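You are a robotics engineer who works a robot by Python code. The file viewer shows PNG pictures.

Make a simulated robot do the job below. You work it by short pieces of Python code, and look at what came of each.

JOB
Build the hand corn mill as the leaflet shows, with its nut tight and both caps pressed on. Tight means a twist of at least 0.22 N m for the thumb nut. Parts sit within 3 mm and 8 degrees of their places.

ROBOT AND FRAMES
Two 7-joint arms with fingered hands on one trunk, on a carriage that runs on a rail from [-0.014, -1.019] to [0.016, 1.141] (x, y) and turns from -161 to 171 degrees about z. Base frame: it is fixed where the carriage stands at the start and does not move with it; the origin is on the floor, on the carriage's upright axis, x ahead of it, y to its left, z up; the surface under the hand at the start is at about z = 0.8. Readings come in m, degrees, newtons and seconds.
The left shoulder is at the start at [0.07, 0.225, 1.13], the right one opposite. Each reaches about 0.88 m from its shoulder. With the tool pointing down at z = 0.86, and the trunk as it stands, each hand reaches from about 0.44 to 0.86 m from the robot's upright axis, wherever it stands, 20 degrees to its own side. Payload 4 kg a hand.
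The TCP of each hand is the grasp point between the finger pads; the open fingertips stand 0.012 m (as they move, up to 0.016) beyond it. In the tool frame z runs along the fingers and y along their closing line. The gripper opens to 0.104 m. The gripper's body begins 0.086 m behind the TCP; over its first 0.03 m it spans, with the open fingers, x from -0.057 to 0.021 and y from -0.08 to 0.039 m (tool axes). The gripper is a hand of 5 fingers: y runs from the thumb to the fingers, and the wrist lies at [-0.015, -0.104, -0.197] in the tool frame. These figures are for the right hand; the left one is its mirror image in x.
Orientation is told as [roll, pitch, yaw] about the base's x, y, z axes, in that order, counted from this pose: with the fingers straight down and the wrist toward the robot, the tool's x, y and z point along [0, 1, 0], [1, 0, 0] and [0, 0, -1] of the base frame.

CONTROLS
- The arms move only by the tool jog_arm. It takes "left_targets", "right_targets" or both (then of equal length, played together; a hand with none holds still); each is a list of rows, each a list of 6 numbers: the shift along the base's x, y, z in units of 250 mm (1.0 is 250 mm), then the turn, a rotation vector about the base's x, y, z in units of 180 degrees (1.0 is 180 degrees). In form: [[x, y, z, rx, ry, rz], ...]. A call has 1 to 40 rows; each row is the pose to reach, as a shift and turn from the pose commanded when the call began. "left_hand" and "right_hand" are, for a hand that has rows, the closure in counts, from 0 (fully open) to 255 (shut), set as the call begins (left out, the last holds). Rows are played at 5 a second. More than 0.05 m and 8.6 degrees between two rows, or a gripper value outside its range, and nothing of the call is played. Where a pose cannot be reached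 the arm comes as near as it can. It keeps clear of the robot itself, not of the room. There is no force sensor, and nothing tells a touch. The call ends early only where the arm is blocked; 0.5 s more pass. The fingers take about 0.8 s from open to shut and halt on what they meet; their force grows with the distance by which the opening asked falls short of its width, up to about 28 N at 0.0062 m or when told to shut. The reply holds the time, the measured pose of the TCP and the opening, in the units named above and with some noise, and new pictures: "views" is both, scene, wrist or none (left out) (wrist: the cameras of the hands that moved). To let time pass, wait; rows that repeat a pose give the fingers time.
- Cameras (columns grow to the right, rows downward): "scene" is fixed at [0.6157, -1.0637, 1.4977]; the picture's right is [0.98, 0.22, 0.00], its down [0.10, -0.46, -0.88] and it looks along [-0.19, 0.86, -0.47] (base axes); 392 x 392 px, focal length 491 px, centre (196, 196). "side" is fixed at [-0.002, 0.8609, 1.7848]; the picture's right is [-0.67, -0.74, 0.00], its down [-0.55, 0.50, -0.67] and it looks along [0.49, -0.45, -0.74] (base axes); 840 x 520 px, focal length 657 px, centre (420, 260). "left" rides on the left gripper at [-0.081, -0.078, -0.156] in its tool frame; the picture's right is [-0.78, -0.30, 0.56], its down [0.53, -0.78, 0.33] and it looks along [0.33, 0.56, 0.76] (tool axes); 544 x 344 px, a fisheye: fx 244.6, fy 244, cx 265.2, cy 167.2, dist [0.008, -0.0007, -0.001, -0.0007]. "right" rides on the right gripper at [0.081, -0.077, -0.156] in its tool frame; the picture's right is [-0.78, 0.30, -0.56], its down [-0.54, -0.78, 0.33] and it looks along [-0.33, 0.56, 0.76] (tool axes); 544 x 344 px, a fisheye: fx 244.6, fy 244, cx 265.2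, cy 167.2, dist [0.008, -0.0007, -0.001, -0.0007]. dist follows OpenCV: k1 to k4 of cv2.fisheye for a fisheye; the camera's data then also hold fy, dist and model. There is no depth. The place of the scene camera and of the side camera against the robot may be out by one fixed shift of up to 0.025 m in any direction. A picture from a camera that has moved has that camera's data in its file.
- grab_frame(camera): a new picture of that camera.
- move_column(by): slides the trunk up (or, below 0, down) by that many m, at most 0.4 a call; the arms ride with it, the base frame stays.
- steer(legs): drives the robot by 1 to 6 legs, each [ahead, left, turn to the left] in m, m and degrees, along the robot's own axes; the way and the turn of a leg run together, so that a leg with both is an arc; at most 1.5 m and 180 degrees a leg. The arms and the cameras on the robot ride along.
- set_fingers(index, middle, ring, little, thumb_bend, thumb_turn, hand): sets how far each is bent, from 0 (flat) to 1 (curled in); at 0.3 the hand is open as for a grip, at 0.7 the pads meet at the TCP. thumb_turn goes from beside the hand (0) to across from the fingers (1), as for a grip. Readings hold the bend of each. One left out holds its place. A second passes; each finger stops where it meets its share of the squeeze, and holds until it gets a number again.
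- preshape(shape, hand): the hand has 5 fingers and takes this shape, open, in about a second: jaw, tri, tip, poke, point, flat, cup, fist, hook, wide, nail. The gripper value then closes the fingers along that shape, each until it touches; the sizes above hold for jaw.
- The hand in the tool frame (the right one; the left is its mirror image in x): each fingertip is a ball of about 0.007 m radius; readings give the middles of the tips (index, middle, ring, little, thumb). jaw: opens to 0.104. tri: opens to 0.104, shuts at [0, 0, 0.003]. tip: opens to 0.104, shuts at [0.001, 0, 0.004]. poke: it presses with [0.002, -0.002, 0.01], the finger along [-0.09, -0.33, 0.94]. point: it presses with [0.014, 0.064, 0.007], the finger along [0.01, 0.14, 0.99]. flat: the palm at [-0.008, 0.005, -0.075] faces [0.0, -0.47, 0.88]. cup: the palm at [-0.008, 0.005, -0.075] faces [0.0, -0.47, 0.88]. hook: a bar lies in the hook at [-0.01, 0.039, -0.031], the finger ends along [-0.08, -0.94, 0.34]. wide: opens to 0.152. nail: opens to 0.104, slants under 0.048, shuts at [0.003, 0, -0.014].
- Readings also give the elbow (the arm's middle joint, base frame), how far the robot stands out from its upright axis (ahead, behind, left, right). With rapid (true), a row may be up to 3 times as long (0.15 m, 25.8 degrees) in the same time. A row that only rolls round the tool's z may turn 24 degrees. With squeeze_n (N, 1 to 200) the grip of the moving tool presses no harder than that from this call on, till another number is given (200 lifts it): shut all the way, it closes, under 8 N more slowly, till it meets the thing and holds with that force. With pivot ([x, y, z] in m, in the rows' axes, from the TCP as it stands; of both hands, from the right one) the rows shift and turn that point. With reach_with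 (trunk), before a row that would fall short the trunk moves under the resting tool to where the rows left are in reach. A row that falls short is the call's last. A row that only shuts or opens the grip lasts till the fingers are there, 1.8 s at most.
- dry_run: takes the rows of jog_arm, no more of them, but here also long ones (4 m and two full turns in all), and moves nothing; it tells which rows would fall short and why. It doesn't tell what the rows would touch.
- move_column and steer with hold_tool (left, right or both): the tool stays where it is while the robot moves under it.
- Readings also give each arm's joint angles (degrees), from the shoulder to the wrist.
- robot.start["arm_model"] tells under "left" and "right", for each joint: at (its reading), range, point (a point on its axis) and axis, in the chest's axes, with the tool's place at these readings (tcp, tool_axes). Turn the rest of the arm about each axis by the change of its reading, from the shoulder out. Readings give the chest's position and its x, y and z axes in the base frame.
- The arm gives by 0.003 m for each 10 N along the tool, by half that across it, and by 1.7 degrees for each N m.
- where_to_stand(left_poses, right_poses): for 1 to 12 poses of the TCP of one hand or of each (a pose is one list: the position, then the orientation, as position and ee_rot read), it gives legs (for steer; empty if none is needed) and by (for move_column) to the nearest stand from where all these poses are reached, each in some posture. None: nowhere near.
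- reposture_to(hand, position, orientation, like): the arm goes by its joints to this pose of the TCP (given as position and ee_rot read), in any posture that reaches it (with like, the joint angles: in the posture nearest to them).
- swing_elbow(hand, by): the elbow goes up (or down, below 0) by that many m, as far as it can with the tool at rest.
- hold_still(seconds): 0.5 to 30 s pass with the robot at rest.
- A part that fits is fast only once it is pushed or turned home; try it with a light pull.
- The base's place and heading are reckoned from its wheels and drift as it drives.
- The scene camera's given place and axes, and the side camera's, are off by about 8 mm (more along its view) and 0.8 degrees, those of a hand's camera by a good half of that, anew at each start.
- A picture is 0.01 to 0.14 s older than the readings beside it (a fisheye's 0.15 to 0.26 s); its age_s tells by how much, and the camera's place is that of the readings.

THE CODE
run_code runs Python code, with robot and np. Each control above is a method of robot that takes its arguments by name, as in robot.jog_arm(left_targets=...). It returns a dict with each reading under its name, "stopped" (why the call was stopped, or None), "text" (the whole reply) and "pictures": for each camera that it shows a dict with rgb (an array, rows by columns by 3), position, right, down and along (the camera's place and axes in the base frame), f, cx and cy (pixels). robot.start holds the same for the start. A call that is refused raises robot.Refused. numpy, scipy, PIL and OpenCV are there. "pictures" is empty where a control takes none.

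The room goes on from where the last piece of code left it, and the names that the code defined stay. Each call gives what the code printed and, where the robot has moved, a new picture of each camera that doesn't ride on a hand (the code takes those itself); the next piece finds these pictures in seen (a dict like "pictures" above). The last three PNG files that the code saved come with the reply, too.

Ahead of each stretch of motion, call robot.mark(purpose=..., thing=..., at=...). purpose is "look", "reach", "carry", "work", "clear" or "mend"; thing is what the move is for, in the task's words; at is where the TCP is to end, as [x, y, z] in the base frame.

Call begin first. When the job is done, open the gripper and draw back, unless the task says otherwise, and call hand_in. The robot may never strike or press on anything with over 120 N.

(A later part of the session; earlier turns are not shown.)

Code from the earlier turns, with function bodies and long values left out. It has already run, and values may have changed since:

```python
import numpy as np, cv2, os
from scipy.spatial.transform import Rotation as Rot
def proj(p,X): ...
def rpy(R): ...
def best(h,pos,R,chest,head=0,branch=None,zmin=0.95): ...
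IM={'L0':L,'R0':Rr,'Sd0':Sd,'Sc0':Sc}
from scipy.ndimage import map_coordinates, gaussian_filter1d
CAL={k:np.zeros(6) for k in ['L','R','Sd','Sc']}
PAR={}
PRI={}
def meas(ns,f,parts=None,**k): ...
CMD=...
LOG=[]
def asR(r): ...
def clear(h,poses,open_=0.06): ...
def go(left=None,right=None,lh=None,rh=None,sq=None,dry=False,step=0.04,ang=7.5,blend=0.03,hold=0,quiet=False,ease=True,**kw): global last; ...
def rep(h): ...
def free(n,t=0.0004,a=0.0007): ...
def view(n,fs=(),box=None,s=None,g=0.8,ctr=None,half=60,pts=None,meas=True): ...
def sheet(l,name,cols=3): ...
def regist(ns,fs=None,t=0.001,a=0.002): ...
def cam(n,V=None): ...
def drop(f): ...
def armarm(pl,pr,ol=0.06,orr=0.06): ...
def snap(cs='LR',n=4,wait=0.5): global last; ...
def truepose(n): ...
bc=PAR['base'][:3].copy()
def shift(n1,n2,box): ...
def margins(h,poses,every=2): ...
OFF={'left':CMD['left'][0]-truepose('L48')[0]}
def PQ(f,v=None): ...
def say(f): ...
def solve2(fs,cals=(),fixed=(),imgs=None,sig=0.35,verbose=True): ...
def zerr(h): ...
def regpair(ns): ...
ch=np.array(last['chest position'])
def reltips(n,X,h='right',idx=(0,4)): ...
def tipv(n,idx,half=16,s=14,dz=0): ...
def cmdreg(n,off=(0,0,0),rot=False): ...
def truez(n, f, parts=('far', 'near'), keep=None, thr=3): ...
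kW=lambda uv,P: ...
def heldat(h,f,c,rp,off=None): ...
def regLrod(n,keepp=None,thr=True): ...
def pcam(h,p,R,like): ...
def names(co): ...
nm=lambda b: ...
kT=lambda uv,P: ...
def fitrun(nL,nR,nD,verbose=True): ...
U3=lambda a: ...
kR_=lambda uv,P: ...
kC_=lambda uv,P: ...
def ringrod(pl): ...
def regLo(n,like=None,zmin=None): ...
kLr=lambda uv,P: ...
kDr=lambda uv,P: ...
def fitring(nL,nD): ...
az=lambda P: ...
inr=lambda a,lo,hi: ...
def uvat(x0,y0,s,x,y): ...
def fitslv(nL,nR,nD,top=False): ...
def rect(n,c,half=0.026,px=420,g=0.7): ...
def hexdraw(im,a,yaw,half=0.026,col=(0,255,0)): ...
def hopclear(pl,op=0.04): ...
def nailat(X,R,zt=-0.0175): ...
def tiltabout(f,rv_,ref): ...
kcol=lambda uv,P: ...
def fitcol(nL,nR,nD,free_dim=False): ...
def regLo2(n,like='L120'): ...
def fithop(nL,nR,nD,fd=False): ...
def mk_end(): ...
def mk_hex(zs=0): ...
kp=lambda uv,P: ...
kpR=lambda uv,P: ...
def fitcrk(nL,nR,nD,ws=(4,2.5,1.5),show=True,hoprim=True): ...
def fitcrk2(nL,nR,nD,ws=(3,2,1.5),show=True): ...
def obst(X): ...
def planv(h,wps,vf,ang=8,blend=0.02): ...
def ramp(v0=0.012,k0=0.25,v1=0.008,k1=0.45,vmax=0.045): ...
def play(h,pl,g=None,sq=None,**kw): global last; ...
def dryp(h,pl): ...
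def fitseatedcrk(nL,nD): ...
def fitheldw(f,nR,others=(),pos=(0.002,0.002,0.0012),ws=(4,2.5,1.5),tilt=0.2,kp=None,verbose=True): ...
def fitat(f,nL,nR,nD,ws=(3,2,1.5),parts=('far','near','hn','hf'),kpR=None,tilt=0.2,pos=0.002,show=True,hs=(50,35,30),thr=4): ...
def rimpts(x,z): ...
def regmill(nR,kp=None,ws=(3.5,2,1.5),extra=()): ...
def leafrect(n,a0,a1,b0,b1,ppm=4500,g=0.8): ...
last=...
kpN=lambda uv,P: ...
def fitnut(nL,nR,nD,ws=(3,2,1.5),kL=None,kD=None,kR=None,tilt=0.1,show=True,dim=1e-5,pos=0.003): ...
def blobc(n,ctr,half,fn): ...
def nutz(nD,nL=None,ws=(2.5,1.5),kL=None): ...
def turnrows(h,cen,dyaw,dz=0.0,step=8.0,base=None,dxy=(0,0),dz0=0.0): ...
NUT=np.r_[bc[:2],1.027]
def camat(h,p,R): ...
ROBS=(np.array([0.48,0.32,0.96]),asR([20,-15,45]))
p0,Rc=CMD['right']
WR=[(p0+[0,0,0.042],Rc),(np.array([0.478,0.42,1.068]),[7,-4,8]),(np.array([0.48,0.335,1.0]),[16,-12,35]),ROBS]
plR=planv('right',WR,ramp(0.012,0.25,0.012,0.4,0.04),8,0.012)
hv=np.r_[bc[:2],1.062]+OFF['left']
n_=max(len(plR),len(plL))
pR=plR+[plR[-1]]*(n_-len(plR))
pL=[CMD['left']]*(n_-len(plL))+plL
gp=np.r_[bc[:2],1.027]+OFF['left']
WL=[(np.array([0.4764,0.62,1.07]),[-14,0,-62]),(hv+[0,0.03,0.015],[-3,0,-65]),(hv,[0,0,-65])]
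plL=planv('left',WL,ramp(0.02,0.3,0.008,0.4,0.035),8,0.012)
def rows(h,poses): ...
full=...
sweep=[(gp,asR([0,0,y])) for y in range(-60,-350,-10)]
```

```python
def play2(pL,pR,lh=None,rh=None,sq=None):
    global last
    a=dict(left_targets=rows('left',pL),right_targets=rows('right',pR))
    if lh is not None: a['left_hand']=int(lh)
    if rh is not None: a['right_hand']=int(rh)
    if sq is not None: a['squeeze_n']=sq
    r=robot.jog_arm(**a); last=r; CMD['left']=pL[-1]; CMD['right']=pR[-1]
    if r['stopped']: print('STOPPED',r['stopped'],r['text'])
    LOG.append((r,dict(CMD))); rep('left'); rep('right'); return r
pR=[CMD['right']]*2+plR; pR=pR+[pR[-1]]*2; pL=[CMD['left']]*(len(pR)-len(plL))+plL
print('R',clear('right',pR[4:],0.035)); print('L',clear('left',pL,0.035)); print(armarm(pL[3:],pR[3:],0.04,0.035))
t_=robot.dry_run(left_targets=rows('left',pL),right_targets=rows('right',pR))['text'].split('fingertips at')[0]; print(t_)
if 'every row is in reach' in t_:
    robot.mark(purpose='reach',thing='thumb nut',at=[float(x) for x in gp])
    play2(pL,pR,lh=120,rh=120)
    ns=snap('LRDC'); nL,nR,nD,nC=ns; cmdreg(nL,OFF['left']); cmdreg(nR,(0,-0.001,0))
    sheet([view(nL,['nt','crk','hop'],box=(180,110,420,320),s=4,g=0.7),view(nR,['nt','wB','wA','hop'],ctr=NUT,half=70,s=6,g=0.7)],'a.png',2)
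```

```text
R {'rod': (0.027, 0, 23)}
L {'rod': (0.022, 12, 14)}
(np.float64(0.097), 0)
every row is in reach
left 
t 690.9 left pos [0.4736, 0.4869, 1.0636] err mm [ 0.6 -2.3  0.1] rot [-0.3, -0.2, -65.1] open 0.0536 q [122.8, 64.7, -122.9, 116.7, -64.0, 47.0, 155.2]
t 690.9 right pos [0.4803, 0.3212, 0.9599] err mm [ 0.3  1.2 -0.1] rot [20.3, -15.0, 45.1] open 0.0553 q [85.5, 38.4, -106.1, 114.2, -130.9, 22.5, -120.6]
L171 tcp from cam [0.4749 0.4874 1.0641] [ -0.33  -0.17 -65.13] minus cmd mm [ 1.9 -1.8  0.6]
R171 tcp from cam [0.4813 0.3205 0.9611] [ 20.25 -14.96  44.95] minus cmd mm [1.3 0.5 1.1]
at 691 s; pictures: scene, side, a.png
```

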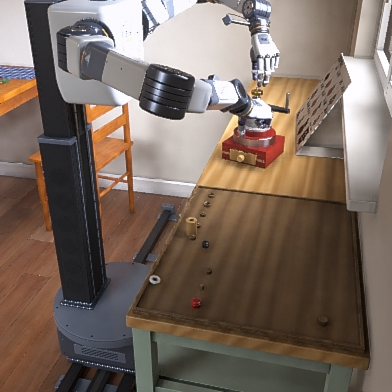

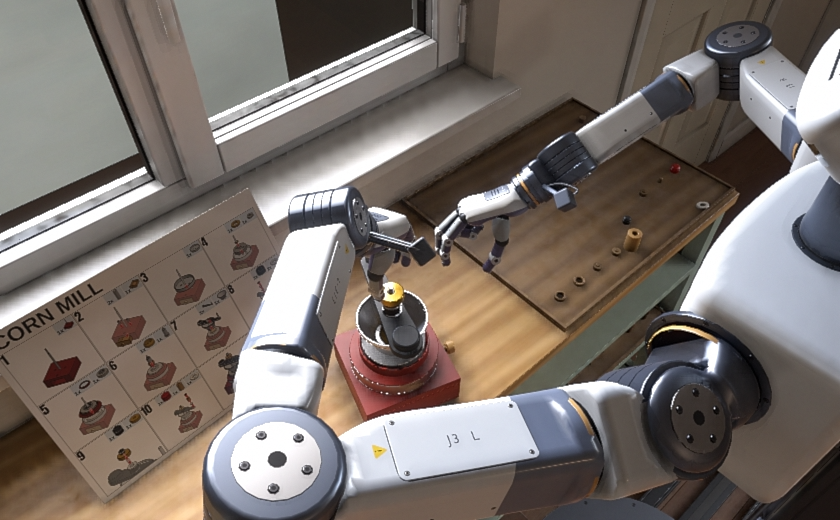

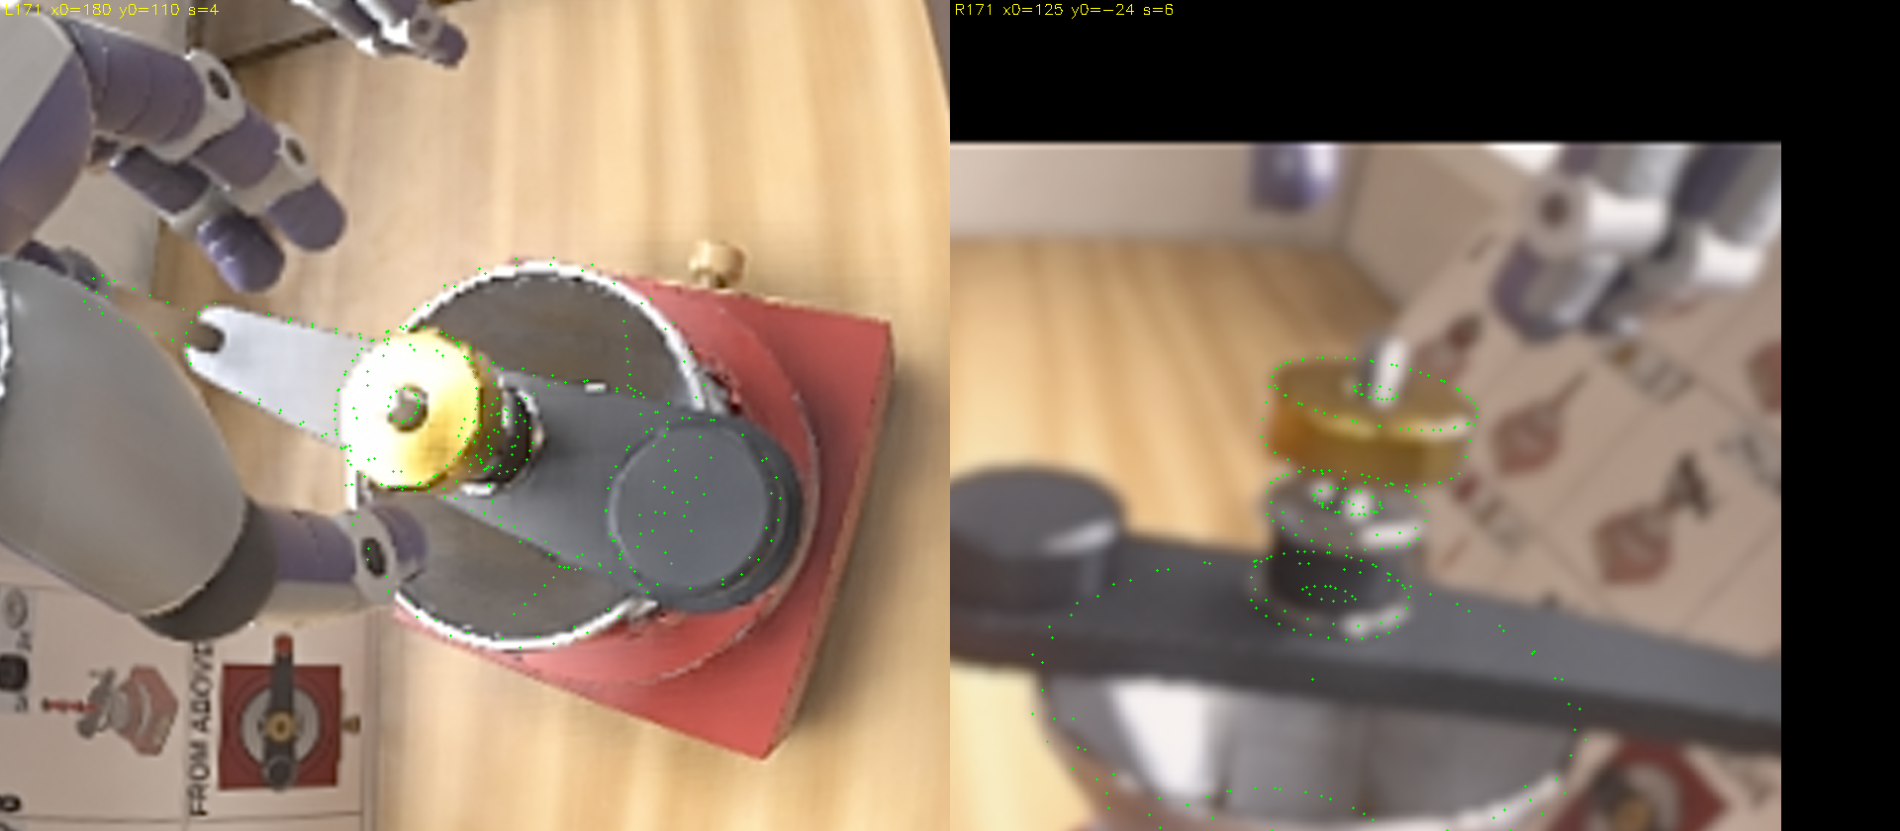

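```python
def fitnutR(nR,ws=(2.5,1.5),keep=None,verbose=True):
    """nut height from the watching right camera, registered on the washers and crank"""
    PAR['nt'][:2]=bc[:2]; PAR['nt'][3:5]=0; drop('nt'); PRI['nt']=(PAR['nt'].copy(),np.r_[3e-4,3e-4,0.01,0.01,0.01,1e-5,1e-5,1e-5,1e-5])
    for w in ws: meas([nR],'nt',['far','near','tn','sil'],w=w,thr=3,keep=keep); solve2(['nt'],verbose=False)
    return PAR['nt'][2]
free(nR,0.002,0.003)
import io,contextlib
for w in (3,2,1.5):
    meas([nR],'crk',['cwf','pin','e1','e2','b1','b2'],w=w,thr=4,keep=lambda uv,P: abs(uv[0]-192)>22 and ((((P-PQ('crk')[0])@PQ('crk')[1])[1]<0)==(((P-PQ('crk')[0])@PQ('crk')[1])[2]<-0.004) or P[2]>0.992))
    meas([nR],'wA',['near'],w=w,thr=3); meas([nR],'wB',['near'],w=w,thr=3); meas([nR],'sp',['sil'],w=w,thr=3)
    with contextlib.redirect_stdout(io.StringIO()): regist([nR],['crk','wA','wB','sp'],0.002,0.003)
print('R cmd-true',np.round((IM[nR]['cmd'][0]-truepose(nR)[0])*1000,1)); RREF=nR
print('nut top',fitnutR(nR)); say('nt')
free(nL,0.002,0.003)
for w in (3,2,1.5):
    meas([nL],'nt',['far','tn'],w=w,thr=6); meas([nL],'crk',['cw'],w=w,thr=4); meas([nL],'hop',['rim'],w=w,thr=6,keep=lambda uv,P: uv[1]<200 or uv[1]>262)
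    with contextlib.redirect_stdout(io.StringIO()): regist([nL],['crk','hop','nt'],0.002,0.003)
print('L cmd-true',np.round((IM[nL]['cmd'][0]-truepose(nL)[0])*1000,1),rpy(truepose(nL)[1]))
print(np.round(np.array(last['left_fingertips'])*1000,1)[[0,1,4]].tolist())
sheet([view(nL,['nt','crk','hop'],box=(220,150,400,300),s=5,g=0.7),view(nR,['nt','wB','wA','crk','sp'],box=(130,10,280,120),s=6,g=0.7)],'a.png',2)
```

```text
R cmd-true [ 0.2 -1.2  0.7]
nut top 1.0307611882188972
nt c [0.4742 0.4884 1.0308] from rod mm [-0.  0.] axis deg [-0.2 -1.2] yaw 150.4 {'r': np.float64(18.4), 'ri': np.float64(3.9), 'h': np.float64(10.4)}
L cmd-true [ 0.1  0.7 -0.6] [ -0.3869  -0.5485 -65.2449]
[[-9.2, 35.7, 4.0], [8.4, 34.6, 4.5], [0.3, -35.9, 3.1]]
at 691 s; pictures: a.png
```

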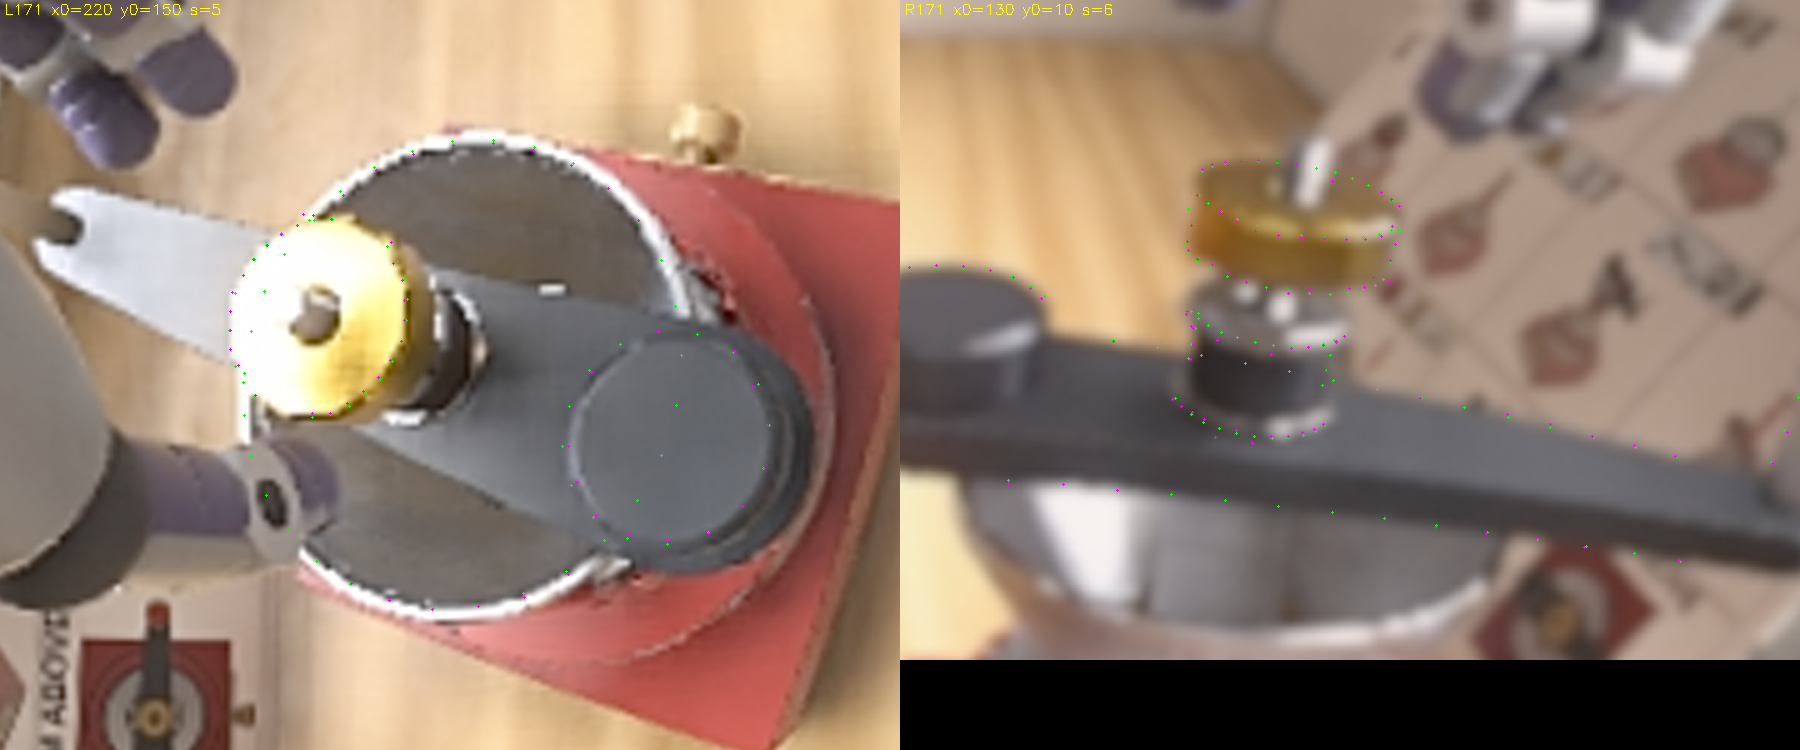

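```python
OFF['left']=np.array([0.0001,0.0007,-0.0006])
gp=np.r_[bc[:2],1.0248]+OFF['left']
go(left=[(gp+[0,0,0.02],[0,0,-65]),(gp,[0,0,-65])],step=0.009,blend=0.003)
go(left=[(gp,None)],lh=255,sq=9)
def ftips(h): return np.round(np.array(last[h+'_fingertips'])*1000,1)[[0,1,4]].tolist()
print(last['left_opening'],ftips('left'))
def regR(nR):
    CAL[nR]=CAL[RREF].copy()+np.r_[np.array(IM[RREF]['position'])-IM[nR]['position'],0,0,0]
    s_=shift(RREF,nR,(130,68,250,110)); print('R picture moved',s_)
    return s_
ns=snap('LR'); nL,nR=ns; regR(nR); cmdreg(nL,OFF['left']); L_a=nL
pl=turnrows('left',gp,-135,dz=-0.0007,step=8.4)
robot.mark(purpose='work',thing='thumb nut',at=[float(x) for x in pl[-1][0]])
if 0.02<last['left_opening']<0.04:
    play('left',pl); print(zerr('left'),last['left_opening'],ftips('left'))
    ns=snap('LRD'); nL,nR,nD=ns; regR(nR); cmdreg(nL,OFF['left'])
drop('nt')
sheet([view(L_a,['nt','crk','hop'],box=(200,130,400,300),s=4,g=0.7),view(nL,['nt','crk','hop'],box=(200,130,400,300),s=4,g=0.7),view(nR,['nt','wB','wA'],box=(130,10,280,120),s=6,g=0.7)],'a.png',2)
```

```text
t 692.9 left pos [0.4766, 0.4887, 1.0239] err mm [ 2.3 -0.4 -0.3] rot [-0.4, -0.2, -65.0] open 0.0536 q [117.9, 64.4, -124.5, 116.5, -67.2, 42.2, 154.0]
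t 694.4 left pos [0.4756, 0.4882, 1.0248] err mm [ 1.3 -0.9  0.6] rot [-0.2, -0.3, -65.1] open 0.0324 q [118.0, 64.4, -124.5, 116.5, -67.2, 42.2, 154.0]
0.0324 [[-8.6, 22.0, 4.7], [9.0, 20.4, 4.0], [0.5, -27.2, 2.5]]
L172 tcp from cam [0.4764 0.4884 1.022 ] [ -0.32  -0.1  -65.02] minus cmd mm [ 2.1 -0.6 -2.2]
R172 tcp from cam [0.4813 0.3203 0.961 ] [ 20.25 -14.95  44.94] minus cmd mm [1.3 0.3 1. ]
R picture moved (array([-0.01, -0.18]), 0.995)
t 698.8 left pos [0.4721, 0.4862, 1.0239] err mm [-2.2 -2.9  0.4] rot [0.4, -0.3, 159.7] open 0.0277 q [104.9, 32.0, -113.0, 89.1, -56.5, 107.2, 32.8]
0.00039999999999995595 0.0277 [[-7.6, 21.5, 3.8], [8.8, 20.1, 4.3], [0.8, -23.9, 2.7]]
L173 tcp from cam [0.4716 0.4865 1.0236] [  0.39  -0.32 159.66] minus cmd mm [-2.6 -2.5  0.1]
R173 tcp from cam [0.4805 0.3207 0.9609] [ 20.19 -15.01  45.11] minus cmd mm [0.5 0.7 0.9]
R picture moved (array([ 0.47, -0.18]), 0.995)
at 699 s; pictures: scene, side, a.png
```

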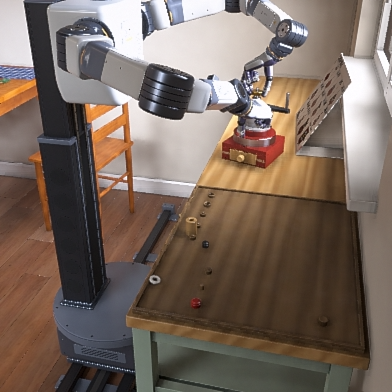

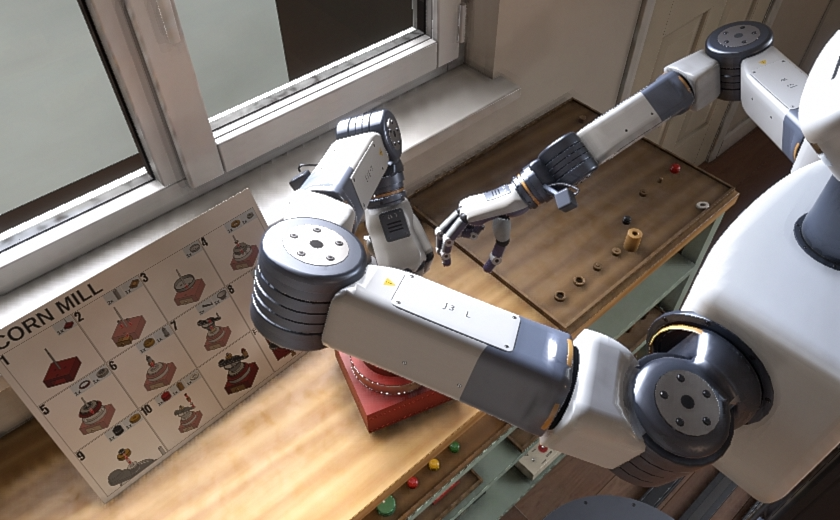

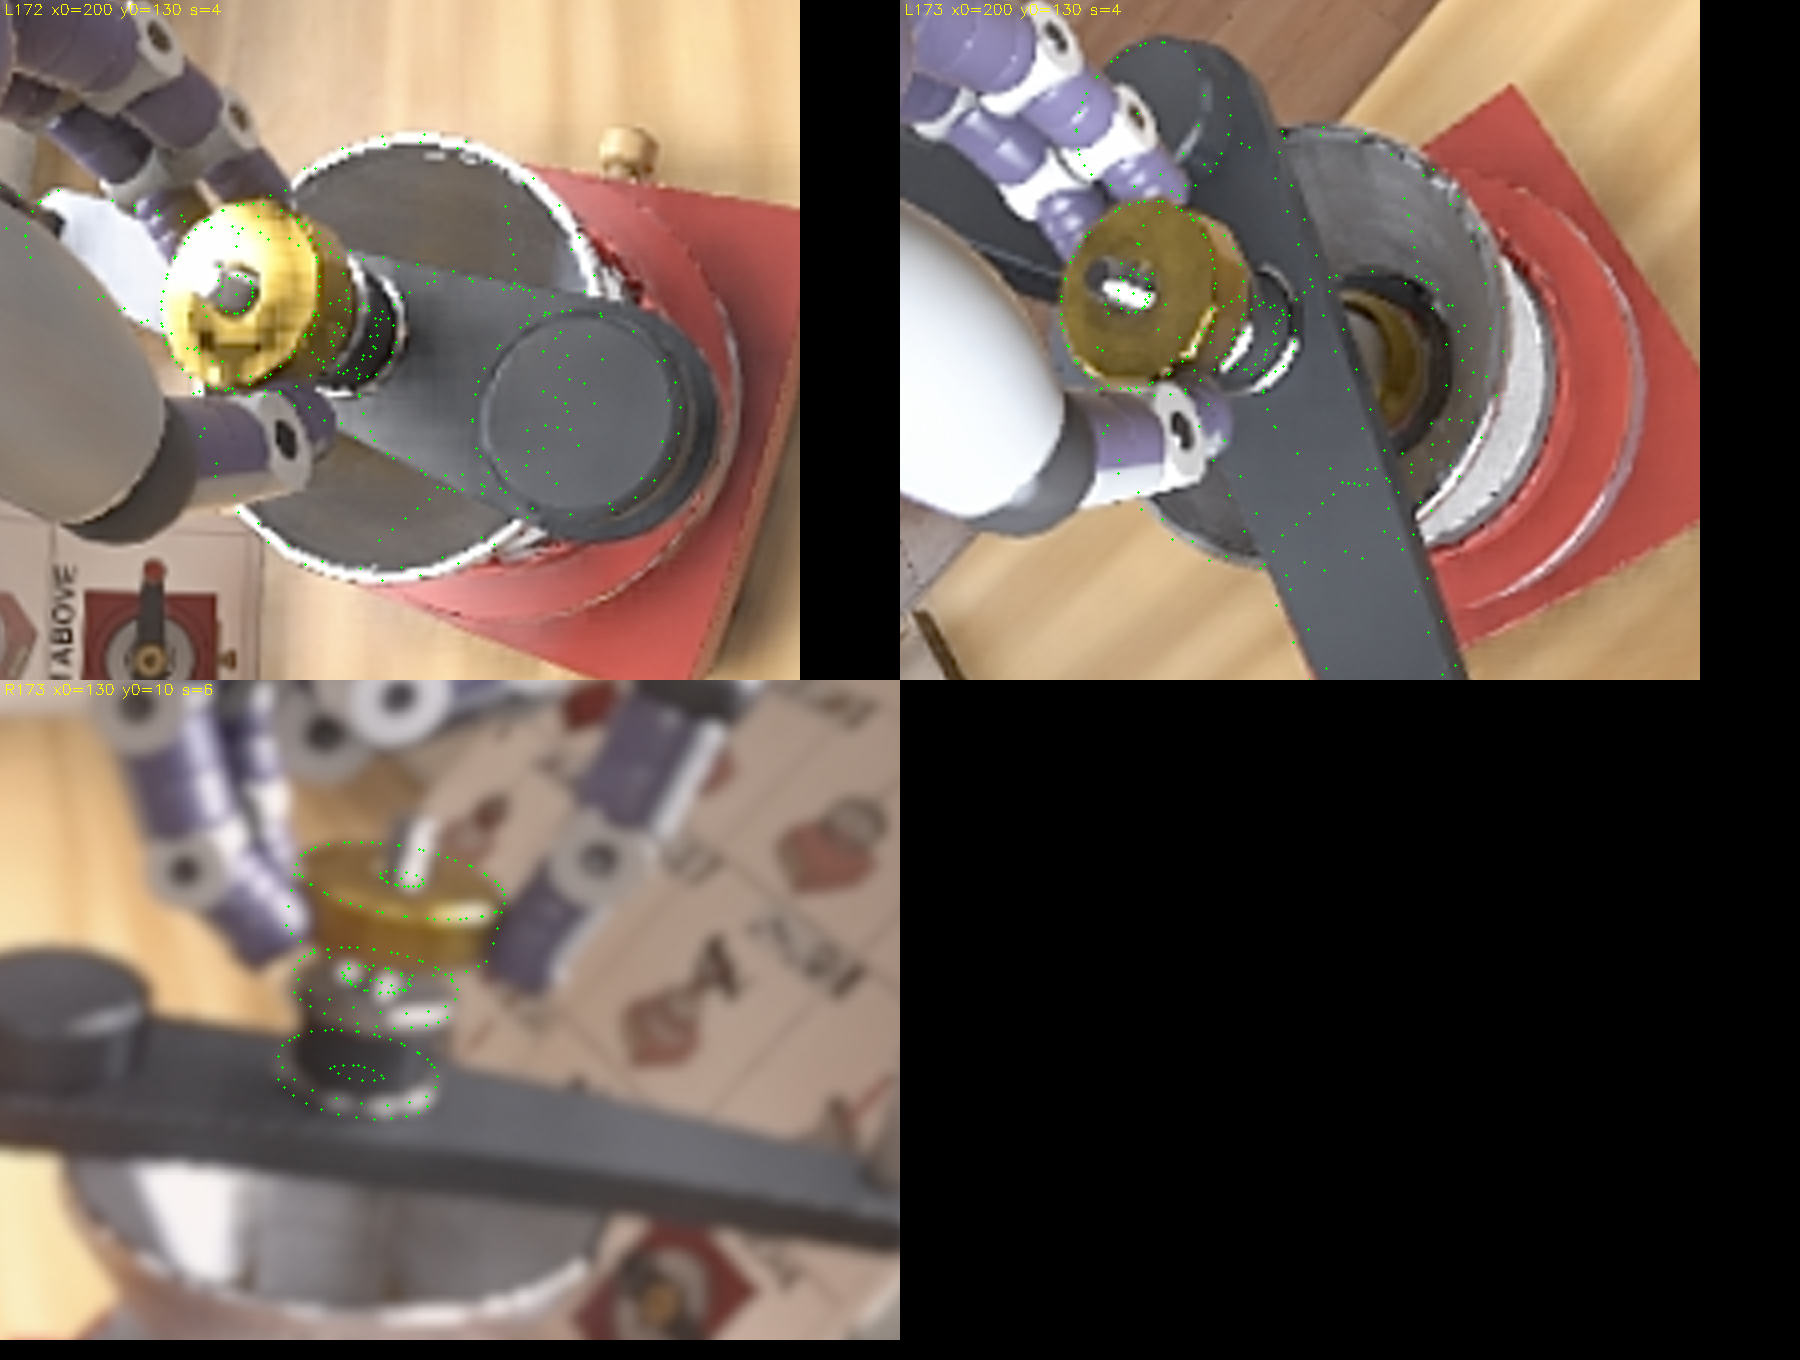

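```python
for n in ('R172','R173'):
    print(n,'nut',shift('R171',n,(186,38,210,58)),'washer',shift('R171',n,(180,62,206,86)))
    print('z',fitnutR(n,keep=lambda uv,P: 184<uv[0]<210))
print('z',fitnutR('R171',keep=lambda uv,P: 184<uv[0]<210))
print(proj(cam(nR),NUT)-proj(cam(nR),NUT+[0,0,0.001]))
sheet([view(n,[],box=(165,22,230,92),s=9,g=0.8) for n in ('R171','R172','R173')],'a.png',3)
for n in ('L172','L173'):
    free(n,0.002,0.003)
    for w in (3,2,1.5):
        meas([n],'nt',['far','tn'],w=w,thr=5,keep=lambda uv,P: uv[1]<222); meas([n],'crk',['cw','e1','e2'],w=w,thr=4,keep=lambda uv,P: uv[0]>296 and np.hypot(*(P[:2]-bc[:2]))>0.03); meas([n],'hop',['rim'],w=w,thr=6,keep=lambda uv,P: uv[0]>285 and abs(((P-PQ('crk')[0])@PQ('crk')[1])[1])>0.035)
        with contextlib.redirect_stdout(io.StringIO()): regist([n],['crk','hop','nt'],0.002,0.003)
    p_,R_=truepose(n); print(n,'cmd-true',np.round((IM[n]['cmd'][0]-p_)*1000,1),rpy(R_),'nut in tool',np.round((PQ('nt')[0]-p_)@R_*1000,1))
```

```text
R172 nut (array([-0.24, -0.67]), 0.812) washer (array([-0.51, -0.13]), 0.793)
z 1.0309085127477347
R173 nut (array([0.42, 0.51]), 0.947) washer (array([ 0.59, -0.08]), 0.971)
z 1.0304754682940491
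z 1.0305835945467332
[[-0.203   0.8697]]
L172 cmd-true [-0.6  1.1  1.2] [ -0.2923  -0.4174 -64.9556] nut in tool [-0.5 -0.7 -7.6]
L173 cmd-true [1.8 2.7 1.9] [  0.392   -0.3001 159.6939] nut in tool [-2.4 -0.7 -9.1]
at 699 s; pictures: a.png
```

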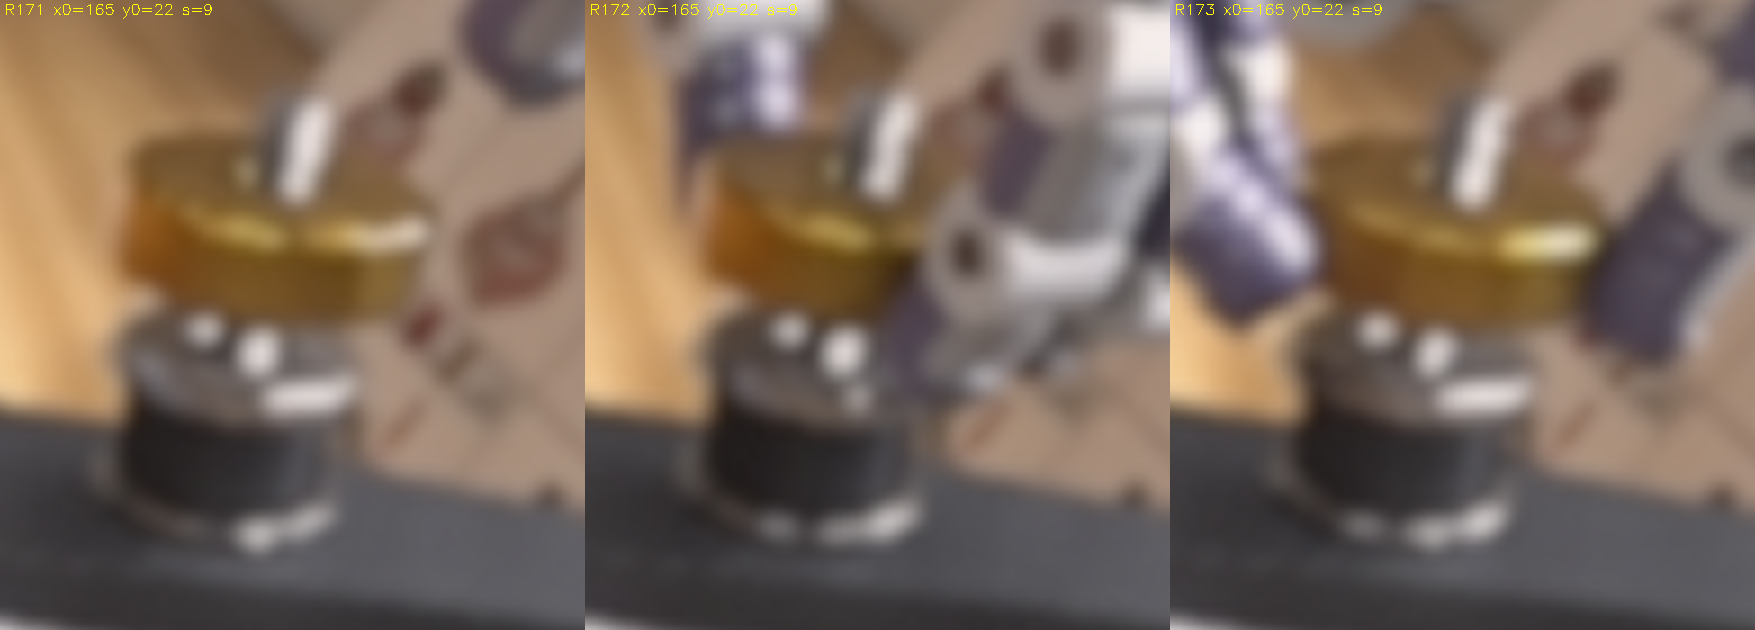

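```python
pl=turnrows('left',CMD['left'][0],-135,dz=-0.0004,step=8.4,dxy=(0.0005,0.0005))
if dryp('left',pl):
    play('left',pl); print(zerr('left'),last['left_opening'],ftips('left'),last['left_elbow'])
    ns=snap('LRD'); nL,nR,nD=ns; regR(nR); cmdreg(nL,OFF['left'])
    def regLnut(n):
        free(n,0.002,0.003)
        for w in (3,2,1.5):
            meas([n],'nt',['far','tn'],w=w,thr=5,keep=lambda uv,P: uv[1]<222); meas([n],'crk',['cw','e1','e2'],w=w,thr=4,keep=lambda uv,P: uv[0]>296 and np.hypot(*(P[:2]-bc[:2]))>0.03); meas([n],'hop',['rim'],w=w,thr=6,keep=lambda uv,P: uv[0]>285 and abs(((P-PQ('crk')[0])@PQ('crk')[1])[1])>0.035)
            with contextlib.redirect_stdout(io.StringIO()): regist([n],['crk','hop','nt'],0.002,0.003)
        p_,R_=truepose(n); print(n,'cmd-true',np.round((IM[n]['cmd'][0]-p_)*1000,1),rpy(R_),'nut in tool',np.round((PQ('nt')[0]-p_)@R_*1000,1))
    PAR['nt'][2]=1.0294; regLnut(nL)
    sheet([view(nL,['nt','crk','hop'],box=(200,130,400,300),s=4,g=0.7),view(nR,[],box=(130,10,280,120),s=6,g=0.7)],'a.png',2)
```

```text
17 rows: every row is in reach
left 
t 703.1 left pos [0.4737, 0.4913, 1.022] err mm [-1.1  1.7 -1.1] rot [0.3, 0.0, 25.2] open 0.0285 q [119.8, 46.8, -125.3, 132.3, -119.6, 79.8, -66.5]
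-0.001100000000000101 0.0285 [[-8.1, 20.9, 4.1], [9.1, 18.1, 4.1], [-1.0, -25.9, 3.5]] [0.2916, 0.7449, 1.3395]
L174 tcp from cam [0.4745 0.4909 1.0228] [ 0.1  -0.13 25.23] minus cmd mm [-0.3  1.4 -0.3]
R174 tcp from cam [0.4808 0.322  0.9597] [ 20.17 -14.9   45.02] minus cmd mm [ 0.8  2.  -0.3]
R picture moved (array([ 0.32, -0.17]), 0.995)
L174 cmd-true [-0.5 -1.5  2.5] [ 0.1243 -0.1085 25.1887] nut in tool [-1.9 -2.2 -8.8]
at 704 s; pictures: scene, side, a.png
```

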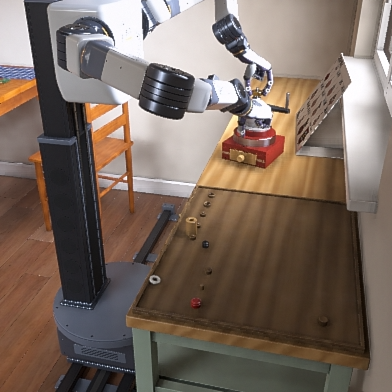

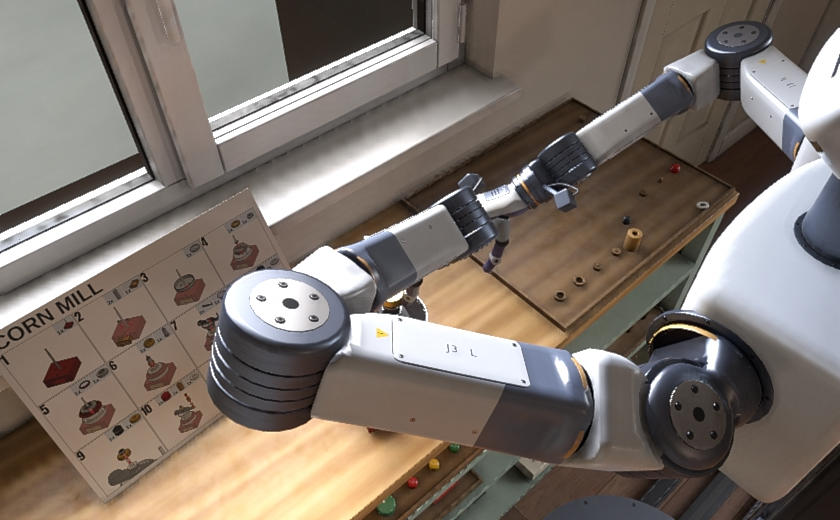

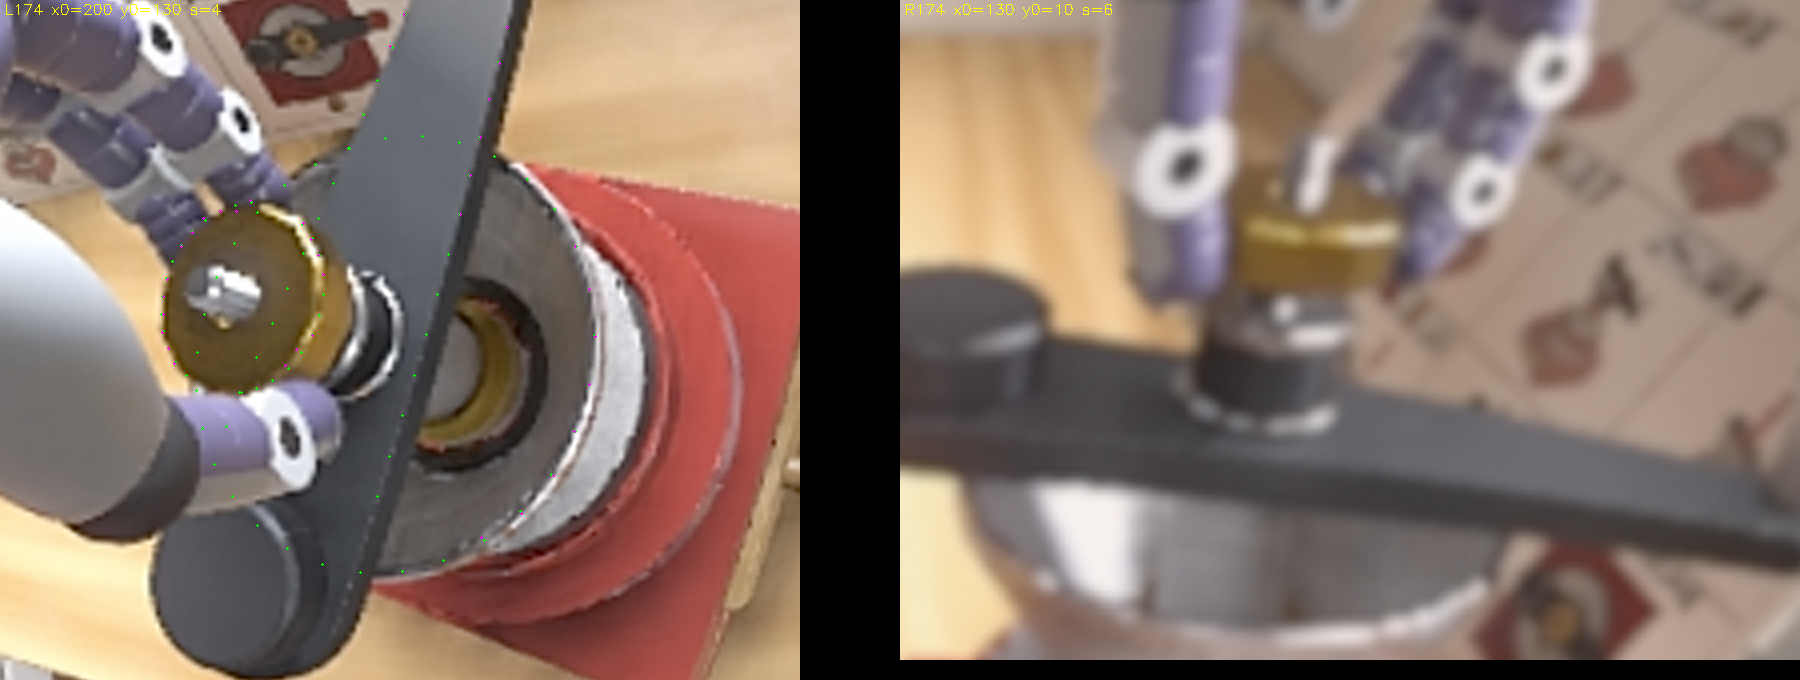

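```python
def vprof(n,col0=194,col1=206):
    """brightness and colour down the stack in the watching camera"""
    P_=lambda z,a:np.r_[bc[:2]+a,z]
    c=cam(n); d=c['position'][:2]-bc[:2]; d/=np.linalg.norm(d); t=np.array([-d[1],d[0]])
    zs=np.arange(0.995,1.04,0.0002); out=0
    for s in np.linspace(-0.008,0.008,9):
        uv=proj(c,np.array([P_(z,d*np.sqrt(0.018**2-s*s)+t*s) for z in zs])); out=out+np.stack([map_coordinates(np.array(IM[n]['rgb'],float)[...,k],[uv[:,1],uv[:,0]],order=3) for k in range(3)],-1)/9
    return zs,out
def nutbottom(n):
    zs,o=vprof(n); y=(o[:,0]-o[:,2])/(o.sum(1)); g=np.gradient(gaussian_filter1d(y,3)); m=(zs>1.003)&(zs<1.025); i=np.argmax(g*m)
    b=o.sum(1); gb=np.gradient(gaussian_filter1d(b,3)); m2=(zs>1.001)&(zs<1.0105); j=np.argmax(gb*m2)
    return round(zs[i],4),round(zs[j],4)
for n in ('R171','R173','R174'): print(n,nutbottom(n),shift('R171',n,(188,38,210,58)),shift('R171',n,(184,62,206,86)))
import matplotlib
```

```text
R171 (np.float64(1.0208), np.float64(1.0088)) (array([0., 0.]), 1.0) (array([0., 0.]), 1.0)
R173 (np.float64(1.0208), np.float64(1.0092)) (array([0.42, 0.56]), 0.947) (array([ 0.58, -0.06]), 0.98)
R174 (np.float64(1.0192), np.float64(1.0088)) (array([0.24, 0.86]), 0.968) (array([ 0.56, -0.04]), 0.97)
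Traceback (most recent call last):
  File "code319", line 14, in <module>
    import matplotlib
ModuleNotFoundError: No module named 'matplotlib'
at 704 s; pictures: none, as the robot has not moved
```

```python
_Y=np.radians([-65,-200,-335]); _A=np.c_[np.ones(3),np.cos(_Y),np.sin(_Y)]
_C=np.linalg.solve(_A,np.array([[0.1,0.7,0.0],[0.75,2.5,0.8],[-0.2,-0.7,1.0]])/1000)
def nutpose(yw,top):
    o=np.array([1,np.cos(np.radians(yw)),np.sin(np.radians(yw))])@_C
    return (np.r_[bc[:2],top-0.0045]+o,asR([0,0,yw]))
PITCH=0.0014
def stroke(y0,y1,top,step=8.5):
    n=int(np.ceil(abs(y1-y0)/step+1.0)); w=np.ones(n); w[0]=0.5; w[-1]=0.5; t=np.cumsum(w)/w.sum()
    return [nutpose(y0,top)]+[nutpose(y0+(y1-y0)*x,top+PITCH*(y1-y0)*x/360) for x in t]
def windback(y1,y0,top,step=20):
    mid=np.r_[bc[:2],top-0.0045]+_C[0]; ya,yb=y1+7,y0-7
    n=int(np.ceil((yb-ya)/step+0.6)); w=np.ones(n); w[0]=0.7; w[-1]=0.7; t=np.cumsum(w)/w.sum()
    return [CMD['left'],(mid,asR([0,0,ya]))]+[(mid,asR([0,0,ya+(yb-ya)*x])) for x in t]+[nutpose(y0,top)]
top=1.0296
wb=windback(-335,-62,top); print(len(wb))
print(robot.dry_run(left_targets=rows('left',wb+[nutpose(y,top) for y in np.arange(-78,-392,-15)]))['text'].split('fingertips at')[0],len(wb))
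print(armarm([nutpose(y,top) for y in range(-330,-390,-10)],[ROBS]*6,0.035,0.035))
```

```text
17
every row is in reach
left  17
(np.float64(0.108), 1)
at 704 s; pictures: scene, side
```

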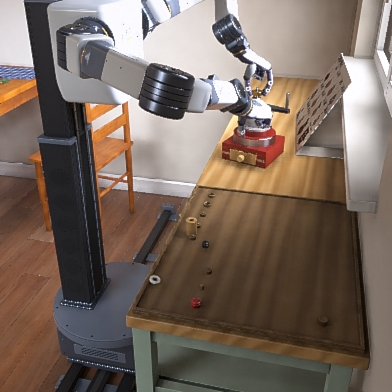

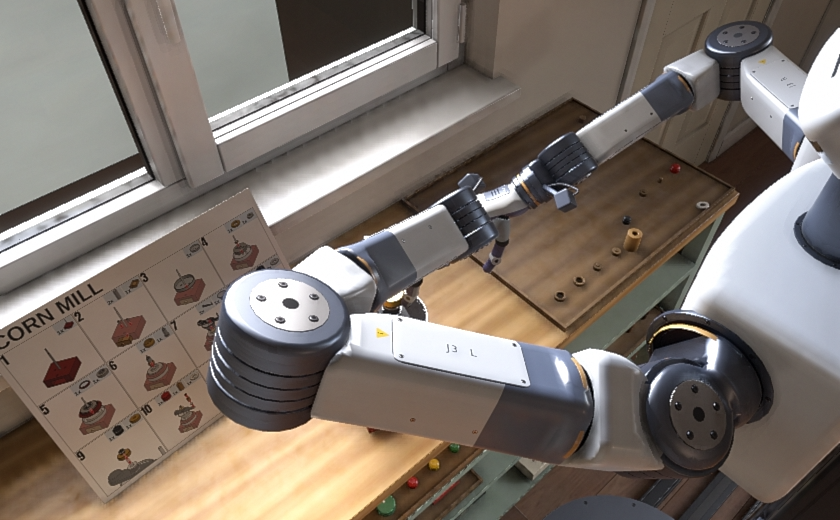

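```python
Y0,Y1=-63,-363; turned=[74+270]
def nutdrop(n):
    a=shift('R171',n,(188,38,210,58)); b=shift('R171',n,(184,70,206,88)); return a,b
def cycle(yfrom,top,y1=Y1,sq=9,y0=Y0):
    robot.mark(purpose='reach',thing='thumb nut',at=[float(x) for x in nutpose(y0,top)[0]])
    r=play('left',windback(yfrom,y0,top),g=122)
    if r['stopped']: return False
    robot.mark(purpose='work',thing='thumb nut',at=[float(x) for x in nutpose(y1,top)[0]])
    r=play('left',stroke(y0,y1,top),g=255,sq=sq); turned[0]+=y0-y1
    print('opening',last['left_opening'],ftips('left'),'zerr',round(zerr('left'),4))
    return not r['stopped']
ok=cycle(-335,top)
ns=snap('LR',wait=0); nL,nR=ns; regR(nR); cmdreg(nL,OFF['left']); print(nutbottom(nR),nutdrop(nR))
PAR['nt'][2]=top-0.0012; regLnut(nL)
sheet([view(nL,['nt','crk','hop'],box=(200,130,400,300),s=4,g=0.7),view(nR,[],box=(130,10,280,120),s=6,g=0.7)],'a.png',2)
```

```text
t 708.3 left pos [0.4742, 0.4896, 1.0254] err mm [-0.1  0.6  0.3] rot [-0.3, -0.3, -63.1] open 0.0543 q [121.1, 63.8, -128.8, 117.5, -68.1, 39.5, 156.6]
t 717.2 left pos [0.4741, 0.4883, 1.0239] err mm [ 0.2  0.6 -0.7] rot [-0.2, 0.1, -3.2] open 0.03 q [117.6, 59.3, -123.1, 133.5, -123.9, 63.1, -99.3]
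opening 0.03 [[-8.8, 20.7, 3.7], [9.2, 19.7, 4.1], [-1.4, -25.7, 3.1]] zerr -0.0007
L175 tcp from cam [0.475  0.4885 1.0243] [-0.18  0.2  -3.3 ] minus cmd mm [ 1.   0.8 -0.3]
R175 tcp from cam [0.4806 0.3209 0.959 ] [ 20.28 -14.86  45.03] minus cmd mm [ 0.6  0.9 -1. ]
R picture moved (array([ 0.03, -0.04]), 0.997)
(np.float64(1.0184), np.float64(1.0086)) ((array([-0.29,  1.72]), 0.95), (array([ 0.32, -0.11]), 0.977))
L175 cmd-true [-0.6 -0.2  0.5] [-0.252   0.174  -3.4223] nut in tool [ 0.4 -0.5 -4.3]
at 717 s; pictures: scene, side, a.png
```

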